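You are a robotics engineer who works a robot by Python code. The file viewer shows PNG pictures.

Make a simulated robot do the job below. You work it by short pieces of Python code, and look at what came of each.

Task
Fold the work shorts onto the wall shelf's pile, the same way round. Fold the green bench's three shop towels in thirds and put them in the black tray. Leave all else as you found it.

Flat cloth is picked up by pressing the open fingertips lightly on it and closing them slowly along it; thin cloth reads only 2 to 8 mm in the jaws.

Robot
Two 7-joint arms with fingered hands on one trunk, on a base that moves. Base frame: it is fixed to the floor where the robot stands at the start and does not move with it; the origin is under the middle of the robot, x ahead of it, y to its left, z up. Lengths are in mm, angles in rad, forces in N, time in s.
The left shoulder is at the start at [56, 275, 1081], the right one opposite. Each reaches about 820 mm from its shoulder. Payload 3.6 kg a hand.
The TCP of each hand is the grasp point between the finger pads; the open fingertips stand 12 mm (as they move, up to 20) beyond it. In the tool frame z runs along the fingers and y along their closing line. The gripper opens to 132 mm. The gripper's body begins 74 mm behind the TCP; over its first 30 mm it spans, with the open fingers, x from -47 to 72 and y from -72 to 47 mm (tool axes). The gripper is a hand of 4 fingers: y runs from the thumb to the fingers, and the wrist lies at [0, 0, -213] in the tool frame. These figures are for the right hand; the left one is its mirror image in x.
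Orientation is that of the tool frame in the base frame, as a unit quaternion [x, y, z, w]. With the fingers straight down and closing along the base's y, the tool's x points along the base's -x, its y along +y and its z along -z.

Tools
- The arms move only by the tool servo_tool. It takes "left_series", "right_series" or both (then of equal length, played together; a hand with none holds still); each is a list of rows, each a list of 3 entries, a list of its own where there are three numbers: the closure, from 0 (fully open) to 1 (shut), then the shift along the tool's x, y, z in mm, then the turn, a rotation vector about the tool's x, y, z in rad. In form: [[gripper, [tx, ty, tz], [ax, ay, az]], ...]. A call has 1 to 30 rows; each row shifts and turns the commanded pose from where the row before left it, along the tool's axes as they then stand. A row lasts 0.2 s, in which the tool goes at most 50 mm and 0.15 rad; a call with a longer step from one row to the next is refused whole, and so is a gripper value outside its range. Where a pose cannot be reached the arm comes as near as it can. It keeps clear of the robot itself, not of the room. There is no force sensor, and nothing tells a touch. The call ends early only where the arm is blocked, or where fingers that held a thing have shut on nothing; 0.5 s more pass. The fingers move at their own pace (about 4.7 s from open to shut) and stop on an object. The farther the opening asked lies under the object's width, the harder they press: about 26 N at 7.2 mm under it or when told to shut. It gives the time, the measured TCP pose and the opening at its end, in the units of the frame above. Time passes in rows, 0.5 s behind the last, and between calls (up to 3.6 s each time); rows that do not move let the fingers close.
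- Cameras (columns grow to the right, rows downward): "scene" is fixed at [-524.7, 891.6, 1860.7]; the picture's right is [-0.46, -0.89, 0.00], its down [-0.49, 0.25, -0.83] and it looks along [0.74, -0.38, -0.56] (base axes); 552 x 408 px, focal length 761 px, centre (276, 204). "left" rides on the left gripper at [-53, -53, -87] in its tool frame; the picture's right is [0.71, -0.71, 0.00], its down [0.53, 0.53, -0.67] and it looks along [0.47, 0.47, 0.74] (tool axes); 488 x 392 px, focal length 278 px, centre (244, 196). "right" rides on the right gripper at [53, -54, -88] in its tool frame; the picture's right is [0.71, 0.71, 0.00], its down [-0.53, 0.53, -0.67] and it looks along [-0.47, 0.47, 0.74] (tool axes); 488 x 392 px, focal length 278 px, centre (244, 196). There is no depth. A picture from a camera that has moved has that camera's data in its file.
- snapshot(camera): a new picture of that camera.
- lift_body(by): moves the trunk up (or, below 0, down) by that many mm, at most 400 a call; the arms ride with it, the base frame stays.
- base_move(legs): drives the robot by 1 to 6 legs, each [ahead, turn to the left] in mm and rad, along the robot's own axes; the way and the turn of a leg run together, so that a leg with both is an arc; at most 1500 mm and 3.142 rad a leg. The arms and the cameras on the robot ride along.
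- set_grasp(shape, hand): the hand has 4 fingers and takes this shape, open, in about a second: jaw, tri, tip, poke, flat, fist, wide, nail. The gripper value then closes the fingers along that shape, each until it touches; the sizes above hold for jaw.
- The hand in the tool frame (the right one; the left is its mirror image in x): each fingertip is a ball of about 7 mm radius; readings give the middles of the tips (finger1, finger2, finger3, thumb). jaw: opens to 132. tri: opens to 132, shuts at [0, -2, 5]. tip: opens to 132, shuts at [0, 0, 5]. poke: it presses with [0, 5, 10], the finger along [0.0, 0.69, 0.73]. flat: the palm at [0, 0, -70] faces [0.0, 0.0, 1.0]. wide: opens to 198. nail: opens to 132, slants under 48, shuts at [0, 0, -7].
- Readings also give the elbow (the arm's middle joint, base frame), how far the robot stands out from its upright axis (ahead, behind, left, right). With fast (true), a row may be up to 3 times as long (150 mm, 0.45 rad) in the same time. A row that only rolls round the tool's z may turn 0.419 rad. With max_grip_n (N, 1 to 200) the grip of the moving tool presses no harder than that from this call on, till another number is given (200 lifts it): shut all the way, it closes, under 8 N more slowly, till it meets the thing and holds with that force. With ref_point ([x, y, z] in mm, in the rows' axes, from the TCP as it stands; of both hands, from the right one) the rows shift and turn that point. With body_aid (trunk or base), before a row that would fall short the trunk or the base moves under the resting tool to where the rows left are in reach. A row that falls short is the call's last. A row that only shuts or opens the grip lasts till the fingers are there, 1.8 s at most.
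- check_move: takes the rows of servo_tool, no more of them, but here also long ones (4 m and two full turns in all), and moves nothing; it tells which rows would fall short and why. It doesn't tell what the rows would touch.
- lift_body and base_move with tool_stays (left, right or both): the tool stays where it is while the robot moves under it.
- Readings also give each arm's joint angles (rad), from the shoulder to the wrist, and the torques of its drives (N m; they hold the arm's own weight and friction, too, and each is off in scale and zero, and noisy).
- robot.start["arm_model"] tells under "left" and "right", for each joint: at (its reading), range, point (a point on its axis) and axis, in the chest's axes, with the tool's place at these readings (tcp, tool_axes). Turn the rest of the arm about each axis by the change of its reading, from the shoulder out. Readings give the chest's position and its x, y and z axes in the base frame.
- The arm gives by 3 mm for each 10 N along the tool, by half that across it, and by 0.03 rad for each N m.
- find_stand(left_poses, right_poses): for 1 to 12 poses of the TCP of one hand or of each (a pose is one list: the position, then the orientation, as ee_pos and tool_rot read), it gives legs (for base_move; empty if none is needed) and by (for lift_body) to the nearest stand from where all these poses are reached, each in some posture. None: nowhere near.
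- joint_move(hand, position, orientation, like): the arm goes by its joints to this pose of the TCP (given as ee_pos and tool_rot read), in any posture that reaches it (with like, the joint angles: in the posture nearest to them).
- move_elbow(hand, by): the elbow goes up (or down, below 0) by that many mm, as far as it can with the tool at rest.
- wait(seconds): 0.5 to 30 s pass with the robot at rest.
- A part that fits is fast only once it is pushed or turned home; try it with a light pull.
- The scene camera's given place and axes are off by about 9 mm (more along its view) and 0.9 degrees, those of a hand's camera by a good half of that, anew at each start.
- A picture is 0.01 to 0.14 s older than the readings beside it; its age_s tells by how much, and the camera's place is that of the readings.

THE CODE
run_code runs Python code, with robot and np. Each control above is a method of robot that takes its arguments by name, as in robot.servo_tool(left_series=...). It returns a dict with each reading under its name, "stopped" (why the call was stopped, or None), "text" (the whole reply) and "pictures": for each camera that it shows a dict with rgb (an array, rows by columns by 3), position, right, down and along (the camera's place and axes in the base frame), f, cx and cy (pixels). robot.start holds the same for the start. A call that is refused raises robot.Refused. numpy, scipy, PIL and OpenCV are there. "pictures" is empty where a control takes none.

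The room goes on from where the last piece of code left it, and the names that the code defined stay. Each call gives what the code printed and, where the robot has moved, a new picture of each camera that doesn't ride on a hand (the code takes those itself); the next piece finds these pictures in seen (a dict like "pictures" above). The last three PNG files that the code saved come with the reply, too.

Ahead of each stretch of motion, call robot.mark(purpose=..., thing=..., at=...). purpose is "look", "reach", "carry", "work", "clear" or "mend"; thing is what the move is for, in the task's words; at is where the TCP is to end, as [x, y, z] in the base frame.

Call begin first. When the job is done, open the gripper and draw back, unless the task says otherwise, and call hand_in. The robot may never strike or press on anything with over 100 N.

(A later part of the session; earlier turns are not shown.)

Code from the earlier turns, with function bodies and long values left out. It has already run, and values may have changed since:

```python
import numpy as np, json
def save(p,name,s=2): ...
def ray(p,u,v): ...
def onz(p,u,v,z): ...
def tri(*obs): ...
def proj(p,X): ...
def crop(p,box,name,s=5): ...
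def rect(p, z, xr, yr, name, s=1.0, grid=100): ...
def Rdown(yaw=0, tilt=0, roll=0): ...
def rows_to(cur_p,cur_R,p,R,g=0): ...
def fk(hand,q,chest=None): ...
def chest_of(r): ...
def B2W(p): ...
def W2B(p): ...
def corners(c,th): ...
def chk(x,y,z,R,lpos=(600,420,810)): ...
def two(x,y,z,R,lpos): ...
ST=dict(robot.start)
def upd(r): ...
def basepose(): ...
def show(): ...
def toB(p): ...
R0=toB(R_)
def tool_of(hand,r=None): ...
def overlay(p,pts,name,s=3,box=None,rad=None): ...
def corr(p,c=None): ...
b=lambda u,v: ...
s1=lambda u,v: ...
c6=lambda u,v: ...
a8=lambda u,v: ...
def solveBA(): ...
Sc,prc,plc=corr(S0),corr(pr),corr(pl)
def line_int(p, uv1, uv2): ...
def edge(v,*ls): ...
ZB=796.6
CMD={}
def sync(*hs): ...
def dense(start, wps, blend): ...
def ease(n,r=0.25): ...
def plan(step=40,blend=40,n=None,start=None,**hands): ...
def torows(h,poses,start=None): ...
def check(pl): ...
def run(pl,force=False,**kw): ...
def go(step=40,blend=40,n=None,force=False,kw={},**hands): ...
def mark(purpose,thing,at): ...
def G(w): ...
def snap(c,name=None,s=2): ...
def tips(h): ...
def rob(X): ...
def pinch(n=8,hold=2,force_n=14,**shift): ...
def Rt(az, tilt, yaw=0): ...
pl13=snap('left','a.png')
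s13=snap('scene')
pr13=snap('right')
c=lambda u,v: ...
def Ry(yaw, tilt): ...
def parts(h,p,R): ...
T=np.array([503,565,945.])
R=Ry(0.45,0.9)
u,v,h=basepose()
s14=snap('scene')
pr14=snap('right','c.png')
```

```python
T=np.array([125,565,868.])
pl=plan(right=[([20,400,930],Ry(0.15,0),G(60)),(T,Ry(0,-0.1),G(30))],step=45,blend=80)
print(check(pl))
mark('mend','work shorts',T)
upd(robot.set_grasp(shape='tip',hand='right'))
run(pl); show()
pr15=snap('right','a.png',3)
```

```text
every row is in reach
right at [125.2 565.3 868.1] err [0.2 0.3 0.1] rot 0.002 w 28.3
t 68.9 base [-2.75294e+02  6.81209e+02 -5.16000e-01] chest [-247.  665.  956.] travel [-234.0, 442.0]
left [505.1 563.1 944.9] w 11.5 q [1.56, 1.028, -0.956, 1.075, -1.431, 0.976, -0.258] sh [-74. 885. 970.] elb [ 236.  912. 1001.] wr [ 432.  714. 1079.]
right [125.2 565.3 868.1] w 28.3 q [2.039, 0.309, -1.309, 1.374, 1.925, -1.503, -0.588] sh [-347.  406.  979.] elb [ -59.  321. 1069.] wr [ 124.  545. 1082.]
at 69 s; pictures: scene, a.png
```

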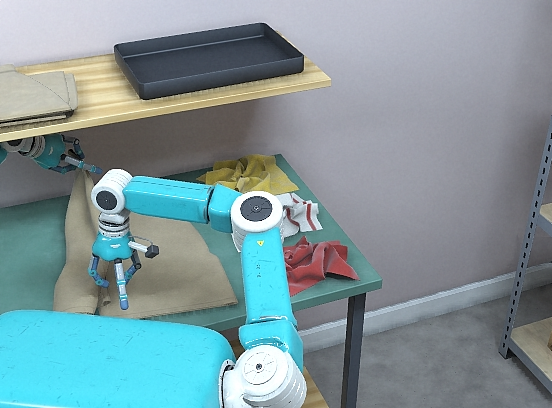

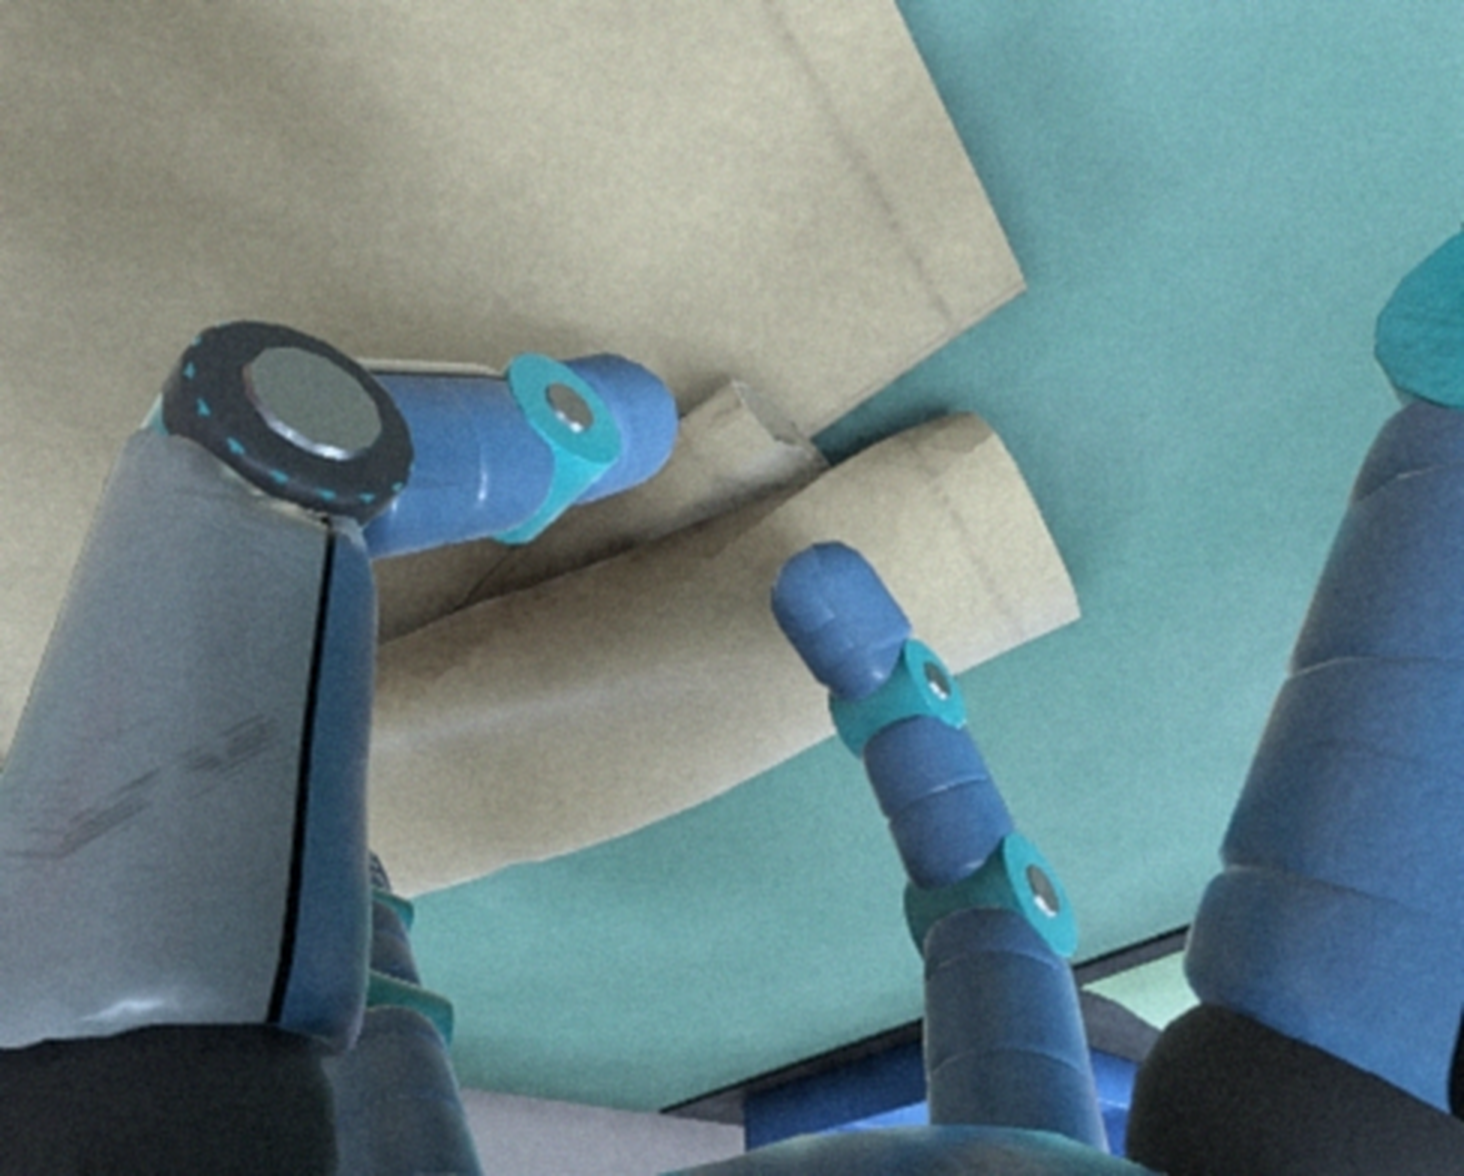

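```python
c=lambda u,v:(30+u/6,145+v/6)
print('corner',tri((s14,*c(484,938)),(pr15,737/3,381/3)),tri((pr14,590/2,574/2),(pr15,737/3,381/3)))
print('roll',tri((s14,*c(385,1005)),(pr15,985/3,422/3)),tri((pr14,642/2,580/2),(pr15,985/3,422/3)))
print('inner hem',tri((pr14,649/2,561/2),(pr15,1027/3,289/3)))
rect(pr15,812,(40,260),(500,720),'a.png',5,grid=20)
crop(s14,(75,275,125,320),'b.png',20)
```

```text
corner (array([131.8, 579.5, 809.6]), [0.6, 0.6]) (array([136.3, 580.4, 803.7]), [3.1, 3.1])
roll (array([103.8, 618.5, 814.7]), [0.5, 0.5]) (array([106. , 621.9, 807.6]), [2.0, 2.0])
inner hem (array([ 85.6, 606.7, 802. ]), [2.1, 2.1])
at 69 s; pictures: a.png, b.png
```

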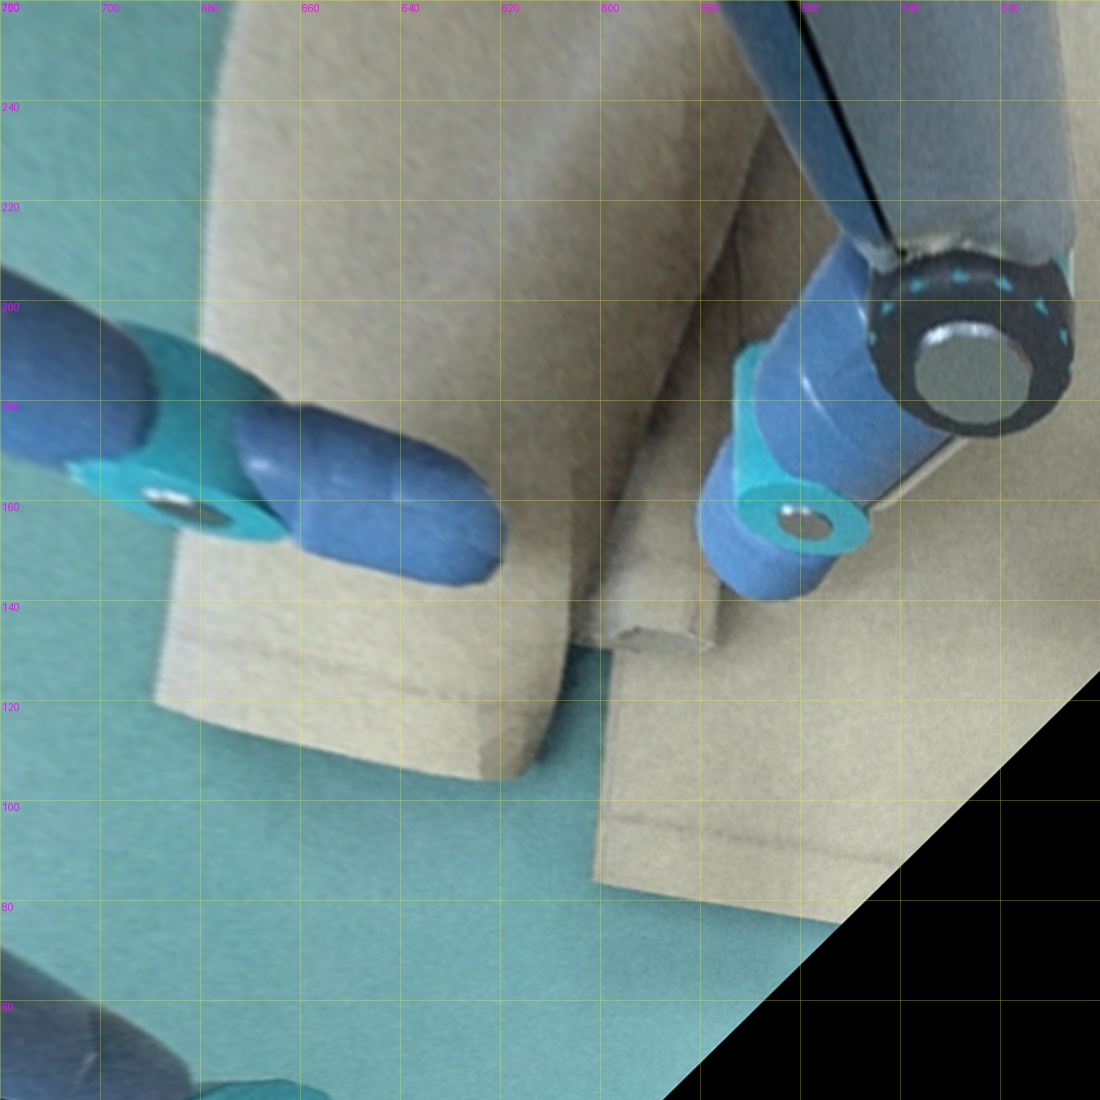

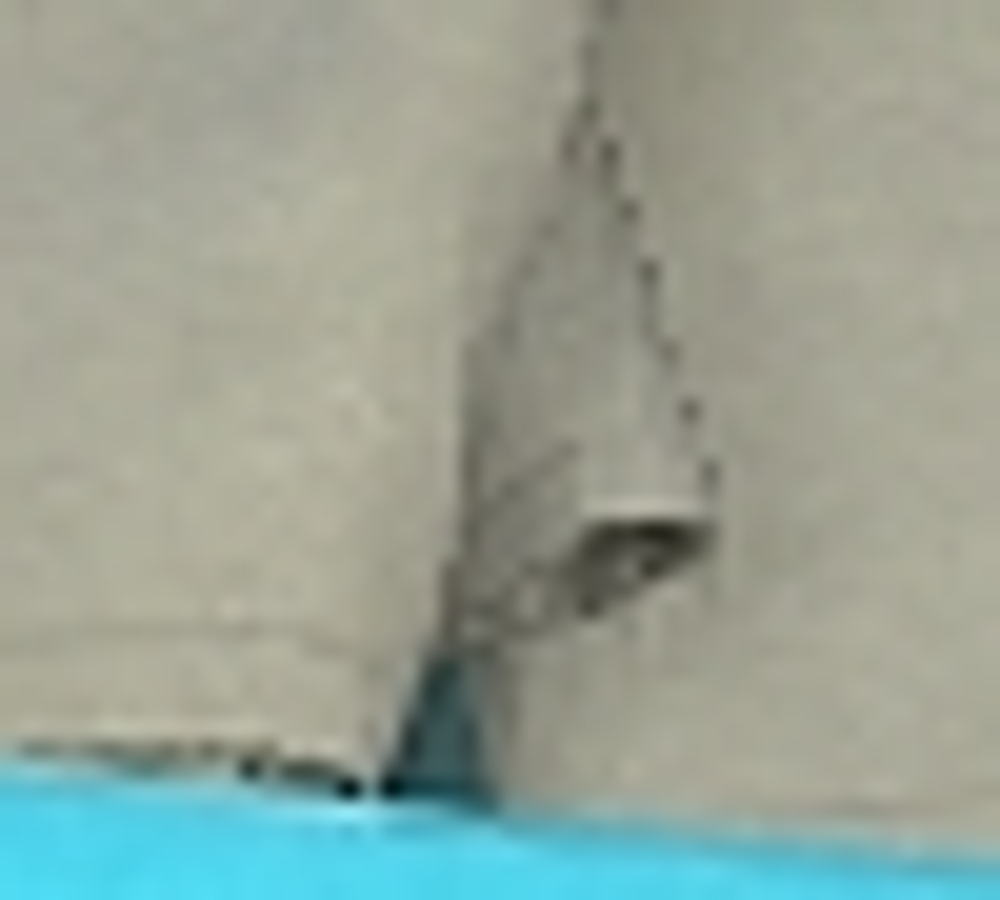

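```python
T=np.array([142,581,815.])
mark('mend','work shorts',T)
go(right=[([140,580,840],Ry(0,-0.02),G(25)),(T,Ry(0,0),G(25))],step=16,blend=10)
pr16=snap('right','a.png',2)
pinch(n=6,right=[0,6,0]); print(ST['right_fingertips'])
pr17=snap('right','b.png',2)
```

```text
right at [142.1 581.1 816.2] err [0.1 0.1 1.2] rot 0.005 w 24.1
right at [142.6 587.2 815.3] err [0.6 0.2 0.3] rot 0.008 w 7.0
[[82.8, 0.8, 0.8], [0.4, 2.8, 1.3], [-83.3, 0.5, 0.4], [-0.6, -5.2, 2.9]]
at 73 s; pictures: scene, a.png, b.png
```

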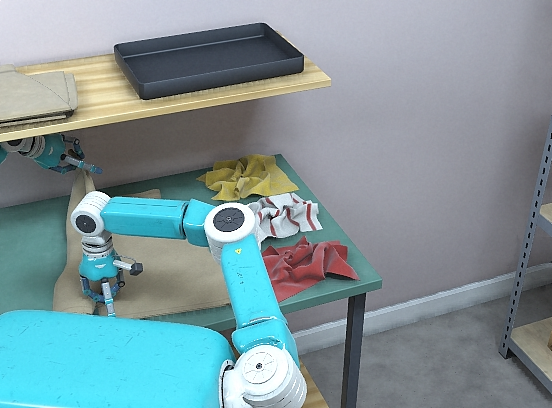

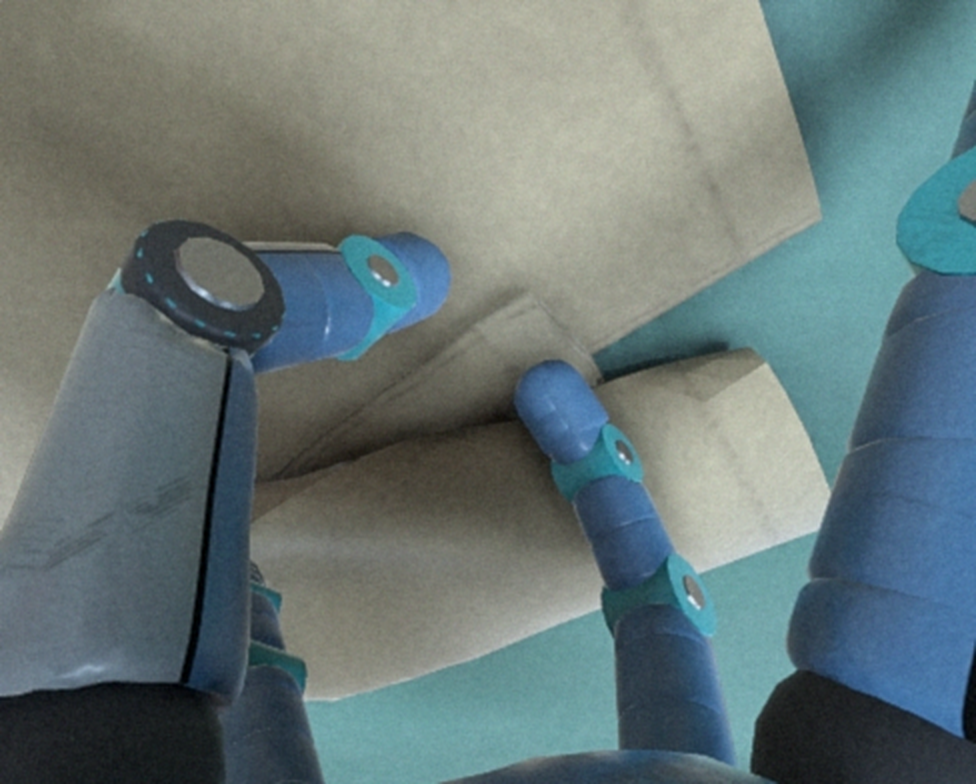

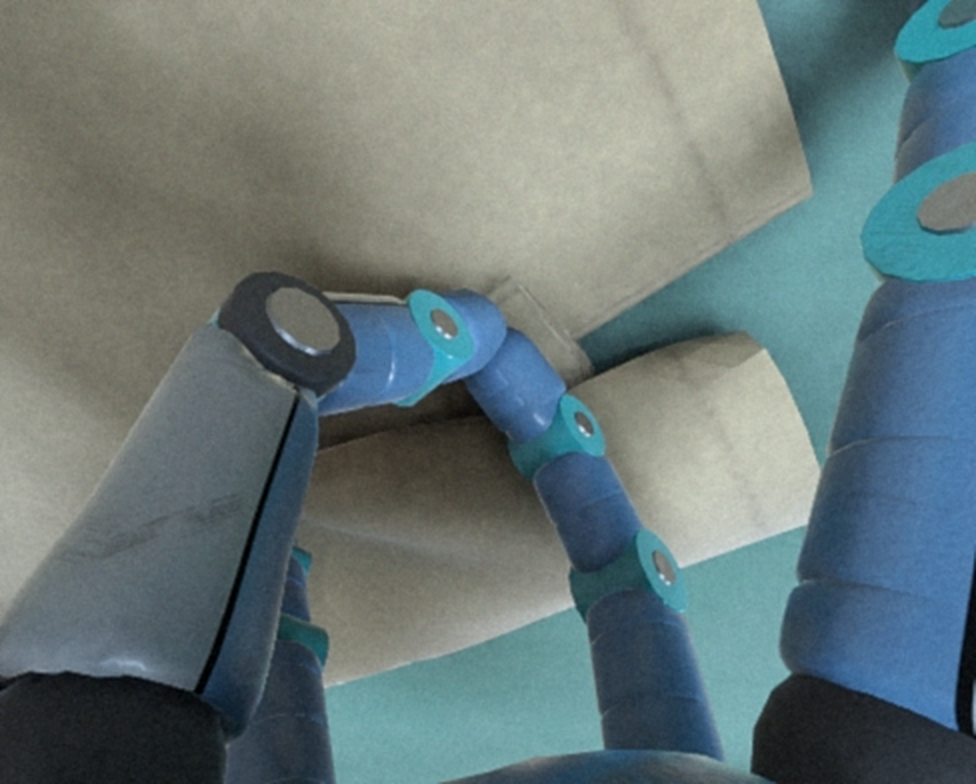

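```python
for yaw in (0,0.3,-0.3):
  for v in (600,610,620,630,640):
    print(yaw,v,check(plan(right=[([141,v,812],Ry(yaw,0))],step=15))[:150])
```

```text
0 600 every row is in reach
0 610 right hand would fall short: row 1, 2 (row 1: the arm would meet the robot's body; short by 6.0 mm and 0.0 rad; the last pose is in reach with the tru
0 620 right hand would fall short: row 1, 2, 3 (row 1: the arm would meet the robot's body; short by 6.0 mm and 0.0 rad; the last pose is in reach with the 
0 630 right hand would fall short: row 1, 2, 3 (row 1: the arm would meet the robot's body; short by 6.0 mm and 0.0 rad; the last pose is in reach with the 
0 640 right hand would fall short: row 2, 3, 4, 5 (row 2: the arm would meet the robot's body; short by 12.0 mm and 0.0 rad; the last pose is in reach with 
0.3 600 every row is in reach
0.3 610 right hand would fall short: row 6, 7 (row 6: the arm would meet the robot's body; short by 3.0 mm and 0.052 rad; the last pose is in reach with the t
0.3 620 right hand would fall short: row 5, 6, 7 (row 5: the arm would meet the robot's body; short by 5.0 mm and 0.052 rad; the last pose is in reach with th
0.3 630 right hand would fall short: row 3, 4, 5, 6, 7 (row 3: the arm would meet the robot's body; short by 7.0 mm and 0.052 rad; the last pose is in reach w
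0.3 640 right hand would fall short: row 2, 3, 4, 5, 6, 7 (row 2: the arm would meet the robot's body; short by 5.0 mm and 0.017 rad; the last pose is in reac
-0.3 600 every row is in reach
-0.3 610 right hand would fall short: row 7 (row 7: the arm would meet the robot's body; short by 3.0 mm and 0.035 rad; the last pose is in reach with the trun
-0.3 620 right hand would fall short: row 5, 6, 7 (row 5: the arm would meet the robot's body; short by 5.0 mm and 0.052 rad; the last pose is in reach with th
-0.3 630 right hand would fall short: row 4, 5, 6, 7 (row 4: the arm would meet the robot's body; short by 6.0 mm and 0.035 rad; the last pose is in reach with
-0.3 640 right hand would fall short: row 2, 3, 4, 5, 6, 7, 8 (row 2: the arm would meet the robot's body; short by 5.0 mm and 0.017 rad; no clear posture reac
at 73 s; pictures: scene
```

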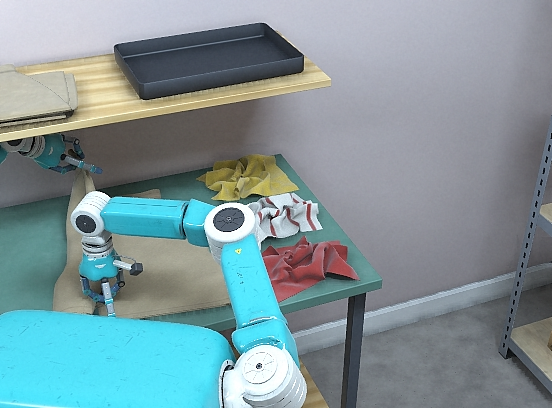

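```python
p,R=CMD['right']
mark('mend','work shorts',[142,604,814])
pl={'right':[(np.array([142,587+17*s,814.5]),R,G(23*s)) for s in (0.3,0.5,0.7,0.85,1,1)]}
run(pl); print(tips('right').round())
pr18=snap('right','a.png',3)
```

```text
right at [142.  602.6 815.1] err [-0.  -1.4  0.6] rot 0.006 w 23.5
[[ 51. 602. 820.]
 [143. 621. 810.]
 [238. 602. 824.]
 [141. 585. 810.]]
at 75 s; pictures: scene, a.png
```

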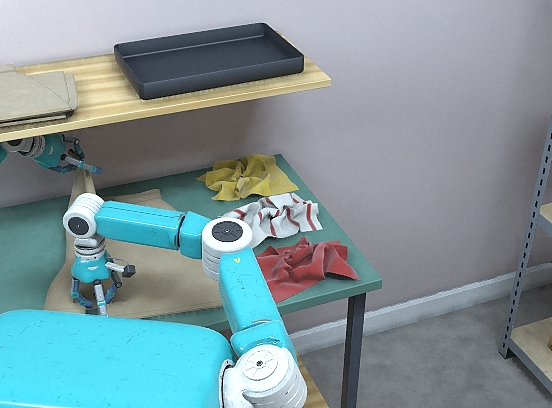

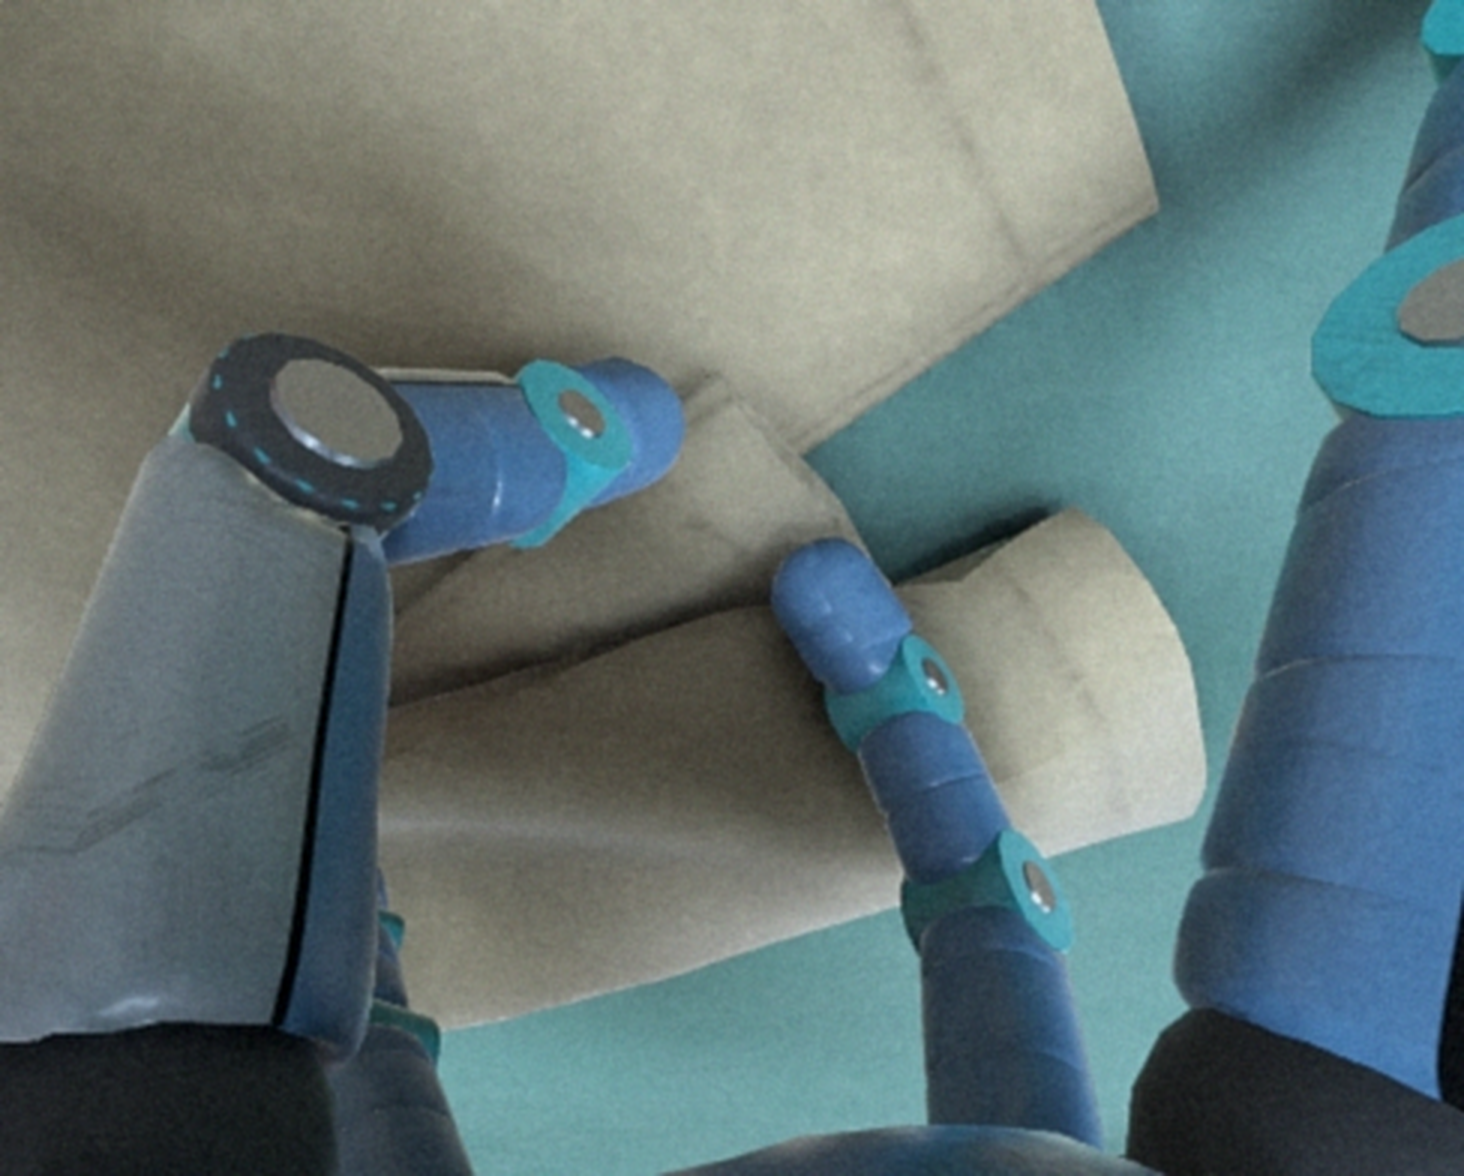

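```python
go(right=[([148,602,814],),([148,602,808.5],)],n=4,blend=0)
pinch(n=6,right=[0,0,1]); print(ST['right_fingertips'])
pr19=snap('right','a.png',2)
```

```text
NOT RUN: right hand would fall short: row 2 (row 2: the arm would meet the robot's body; short by 3.0 mm and 0.0 rad; the last pose is in reach with the trunk moved by 50.0 mm; with body_aid the robot looks for a place from which the rows are in reach)
Traceback (most recent call last):
  File "code44", line 2, in <module>
    go(right=[([148,602,814],),([148,602,808.5],)],n=4,blend=0)
    ~~^^^^^^^^^^^^^^^^^^^^^^^^^^^^^^^^^^^^^^^^^^^^^^^^^^^^^^^^^
  File "code18", line 65, in go
    def go(step=40,blend=40,n=None,force=False,kw={},**hands): return run(plan(step,blend,n,**hands),force,**kw)
                                                                      ~~~^^^^^^^^^^^^^^^^^^^^^^^^^^^^^^^^^^^^^^^
  File "code18", line 54, in run
    if not t.startswith('every'): print('NOT RUN:',t); raise RuntimeError('unreachable')
                                                       ^^^^^^^^^^^^^^^^^^^^^^^^^^^^^^^^^
RuntimeError: unreachable
at 75 s; pictures: scene
```

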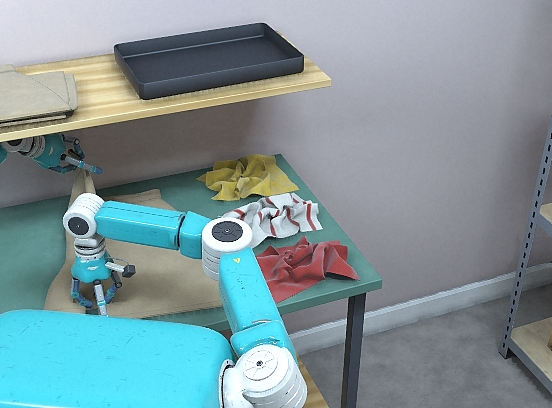

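```python
R=Rt(1.2,0.035)
go(right=[([147,602,814],R),([147,602,808.5],R)],n=4,blend=0)
pinch(n=6,right=[0,0,1]); print(ST['right_fingertips'])
pr19=snap('right','a.png',2)
```

```text
right at [146.8 600.4 814.2] err [-0.2 -1.6  5.7] rot 0.005 w 24.1
right at [147.7 600.5 811.7] err [ 0.7 -1.5  2.2] rot 0.006 w 16.0
[[76.1, -0.1, 4.6], [0.1, 5.6, 0.6], [-84.2, 0.1, -0.2], [0.2, -8.1, 1.5]]
at 79 s; pictures: scene, a.png
```

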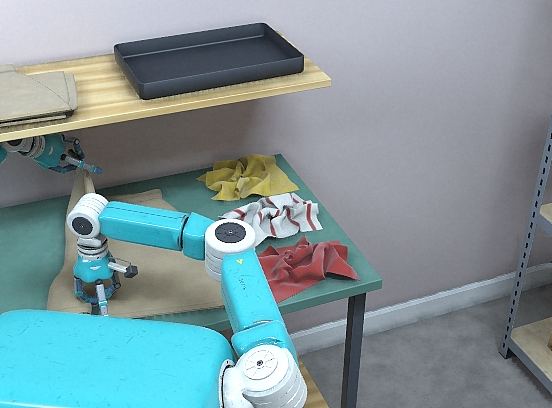

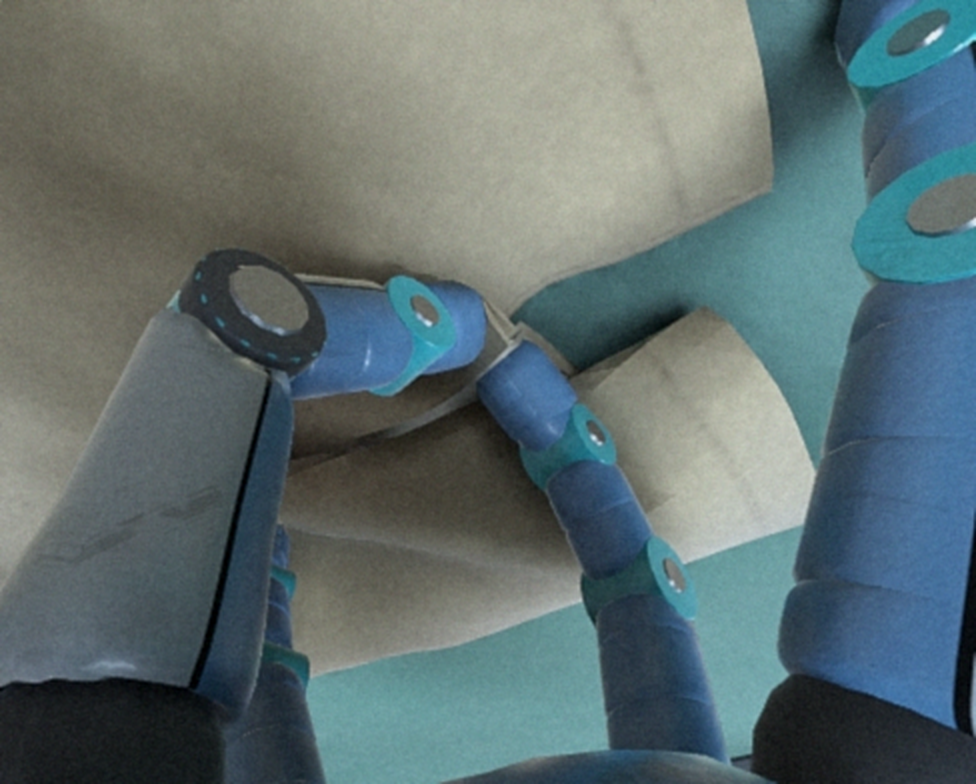

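```python
mark('work','work shorts',[130,592,860])
go(right=[([130,592,860],Ry(0,-0.05))],step=16); print(ST['right_fingertips'])
pr20=snap('right','a.png',2); s20=snap('scene'); crop(s20,(30,145,250,335),'b.png',6)
```

```text
right at [130.  590.3 860.8] err [-0.  -1.7  0.8] rot 0.003 w 12.9
[[75.2, 0.2, 4.5], [0.1, 5.6, 0.6], [-74.9, -0.2, 4.7], [0.2, -9.1, 2.9]]
at 81 s; pictures: scene, a.png, b.png
```

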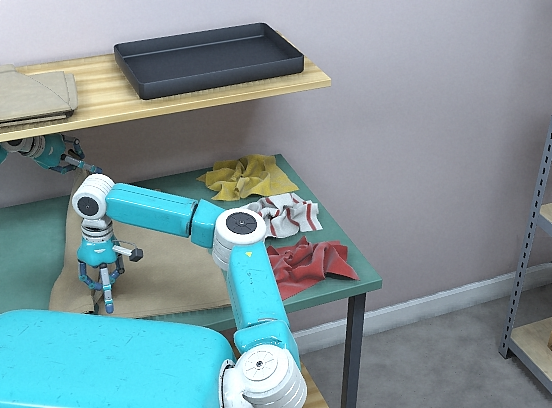

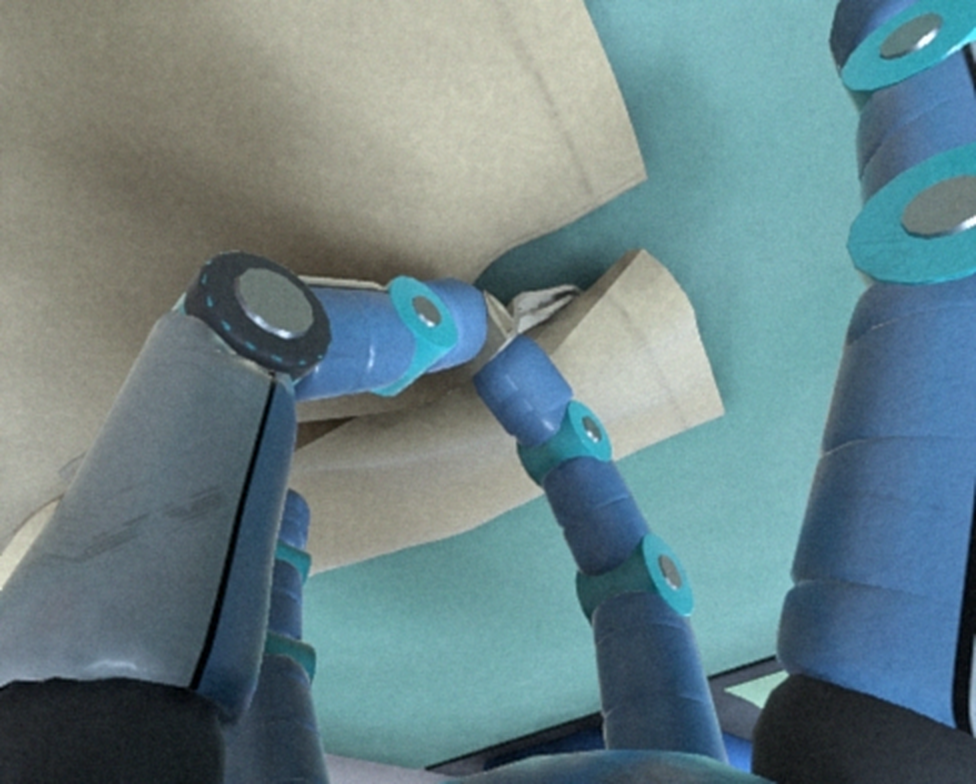

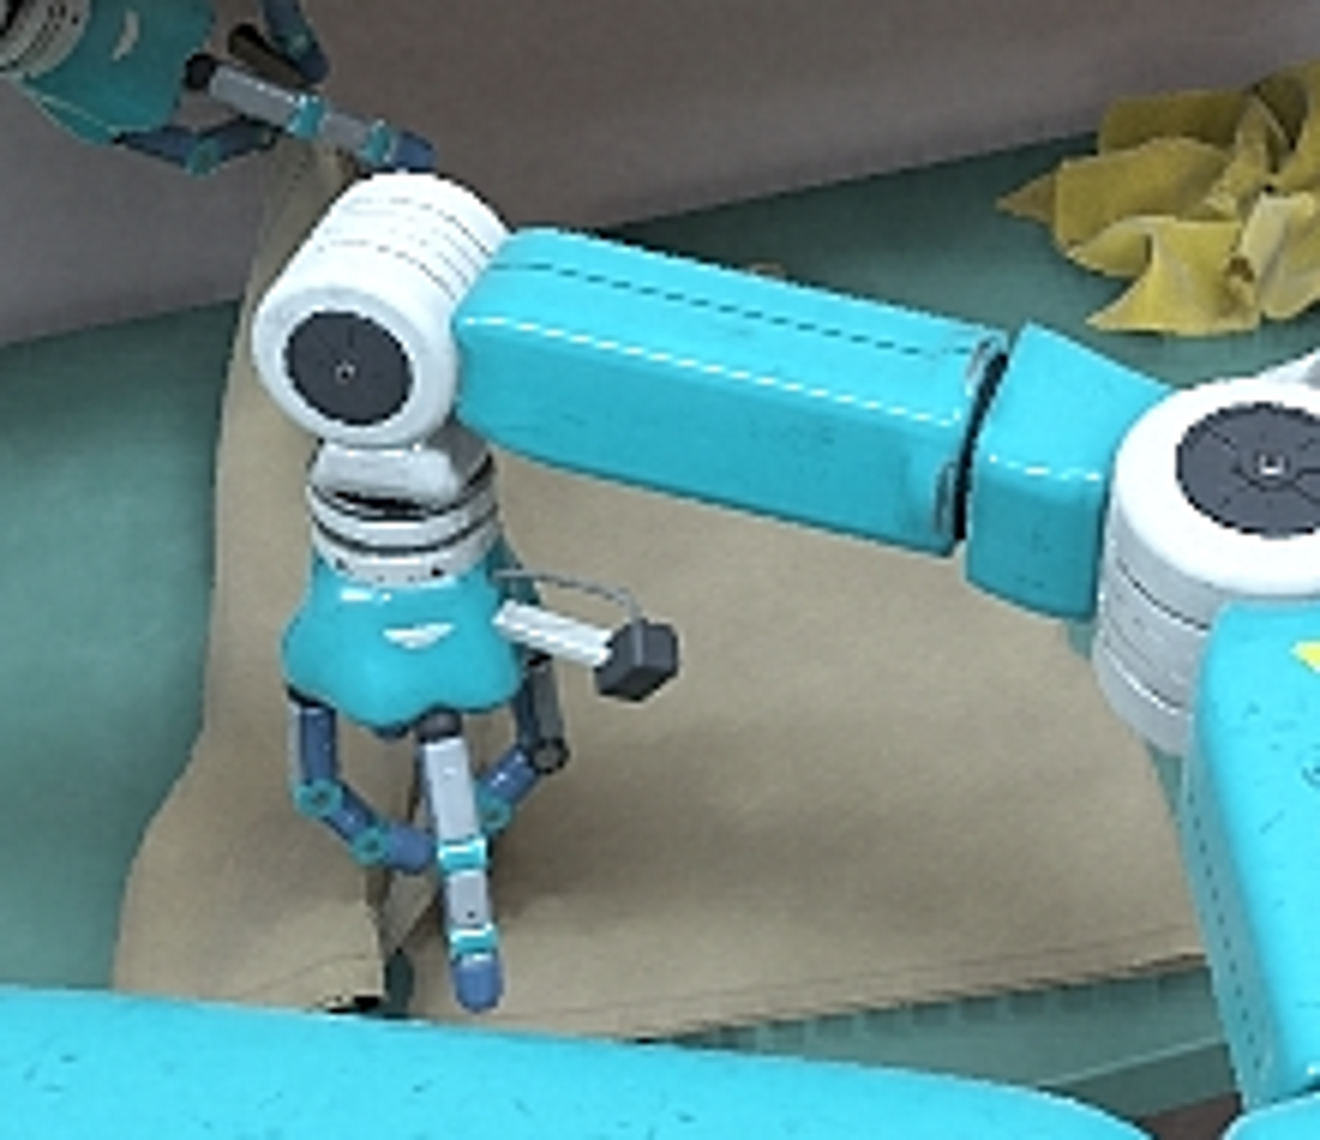

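```python
T=[80,605,985]
mark('work','work shorts',T)
go(right=[(T,Ry(0,-0.6))],step=28); print(ST['right_fingertips'])
pr21=snap('right','a.png',2); s21=snap('scene'); crop(s21,(30,145,250,335),'b.png',6); pl21=snap('left','c.png')
```

```text
right at [ 80.  603.  985.6] err [ 0.  -2.   0.6] rot 0.004 w 11.5
[[75.2, 0.2, 4.5], [0.0, 5.9, 2.4], [-74.9, -0.2, 4.7], [0.5, -8.2, 3.5]]
at 84 s; pictures: scene, a.png, b.png, c.png
```

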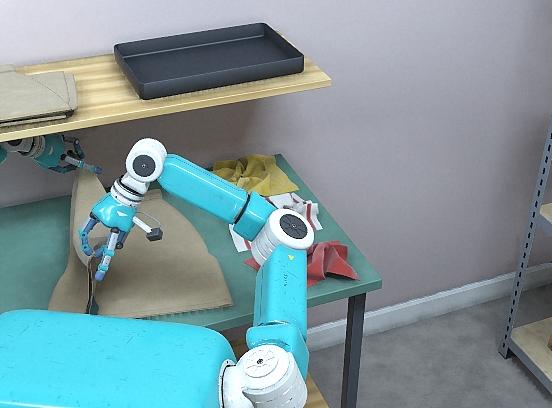

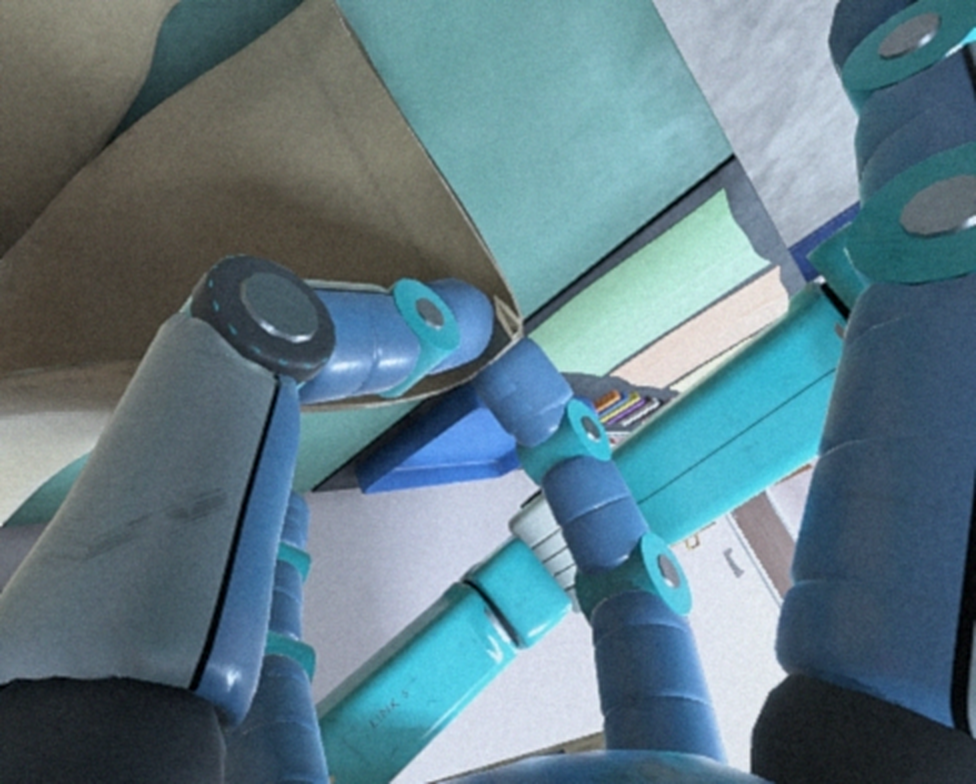

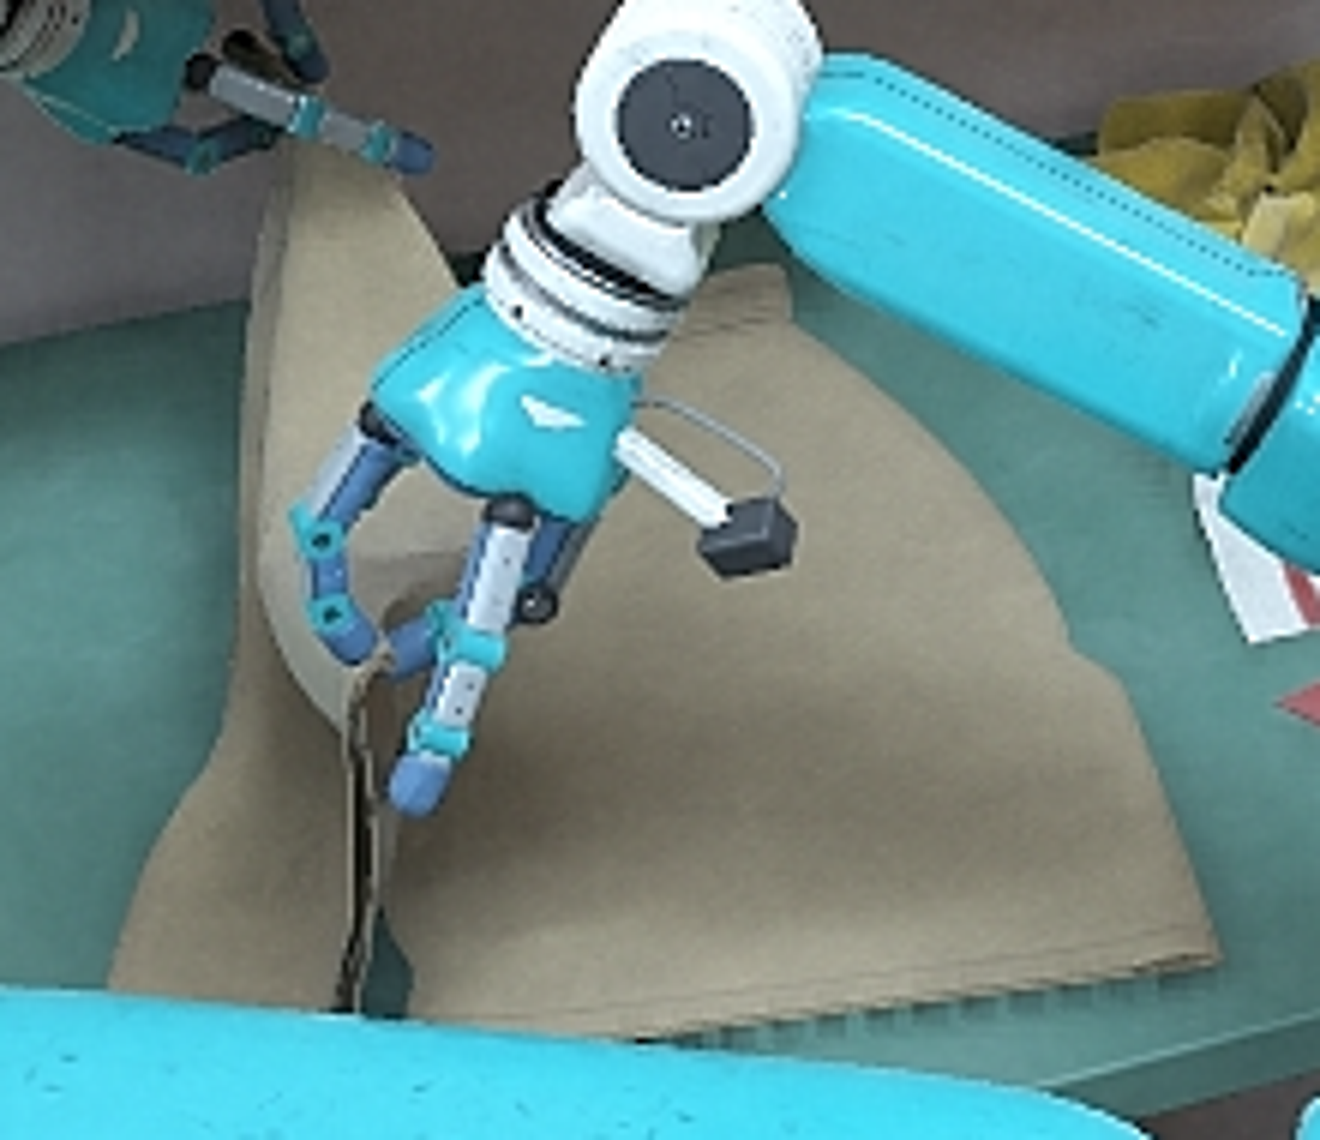

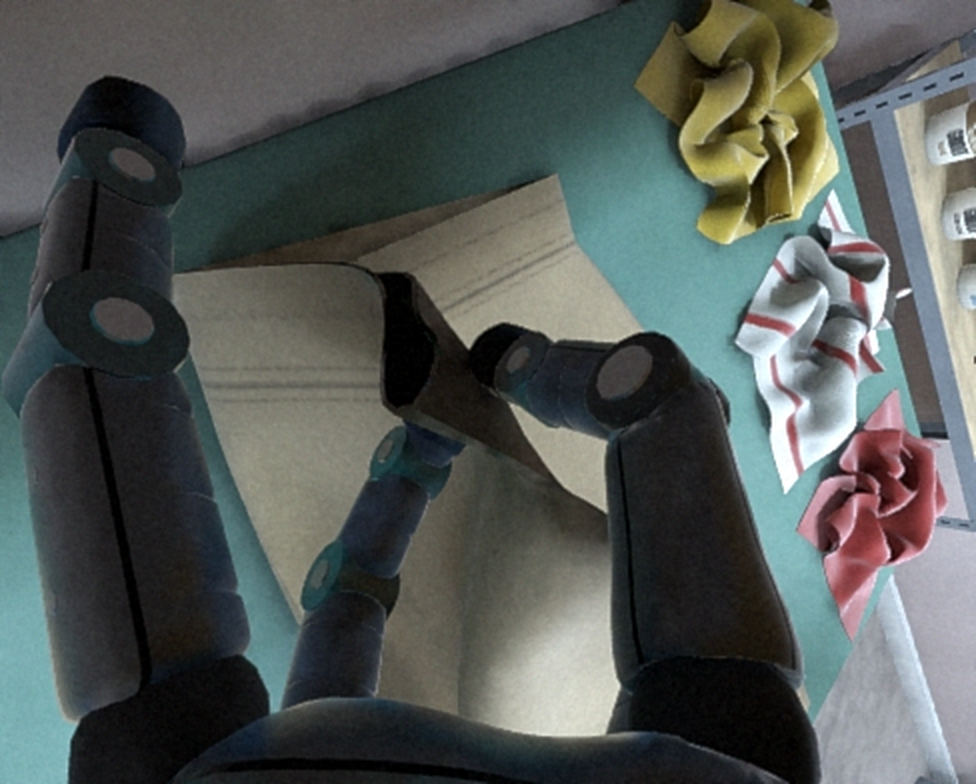

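```python
mark('work','work shorts',[492,700,955])
go(left=[([492,700,955],Ry(0.3,0.95))],right=[([52,655,1065],Ry(0,-0.8))],step=28); show()
pr22=snap('right','a.png',2); s22=snap('scene'); crop(s22,(0,135,250,335),'b.png',6); pl22=snap('left','c.png')
```

```text
left at [492.  700.  954.8] err [-0.   0.  -0.2] rot 0.007 w 11.5
right at [  51.8  653.2 1065.9] err [-0.2 -1.8  0.9] rot 0.004 w 11.5
t 85.2 base [-2.75294e+02  6.81209e+02 -5.16000e-01] chest [-247.  665.  956.] travel [-234.0, 442.0]
left [492.  700.  954.8] w 11.5 q [1.316, 1.328, -0.74, 1.201, -1.108, 1.101, -0.639] sh [-74. 887. 966.] elb [ 210. 1015.  991.] wr [ 441.  865. 1080.]
right [  51.8  653.2 1065.9] w 11.5 q [1.908, 0.335, -0.668, 1.534, 2.025, -1.417, -0.309] sh [-346.  405.  977.] elb [ -62.  294. 1049.] wr [  50.  502. 1217.]
at 86 s; pictures: scene, a.png, b.png, c.png
```

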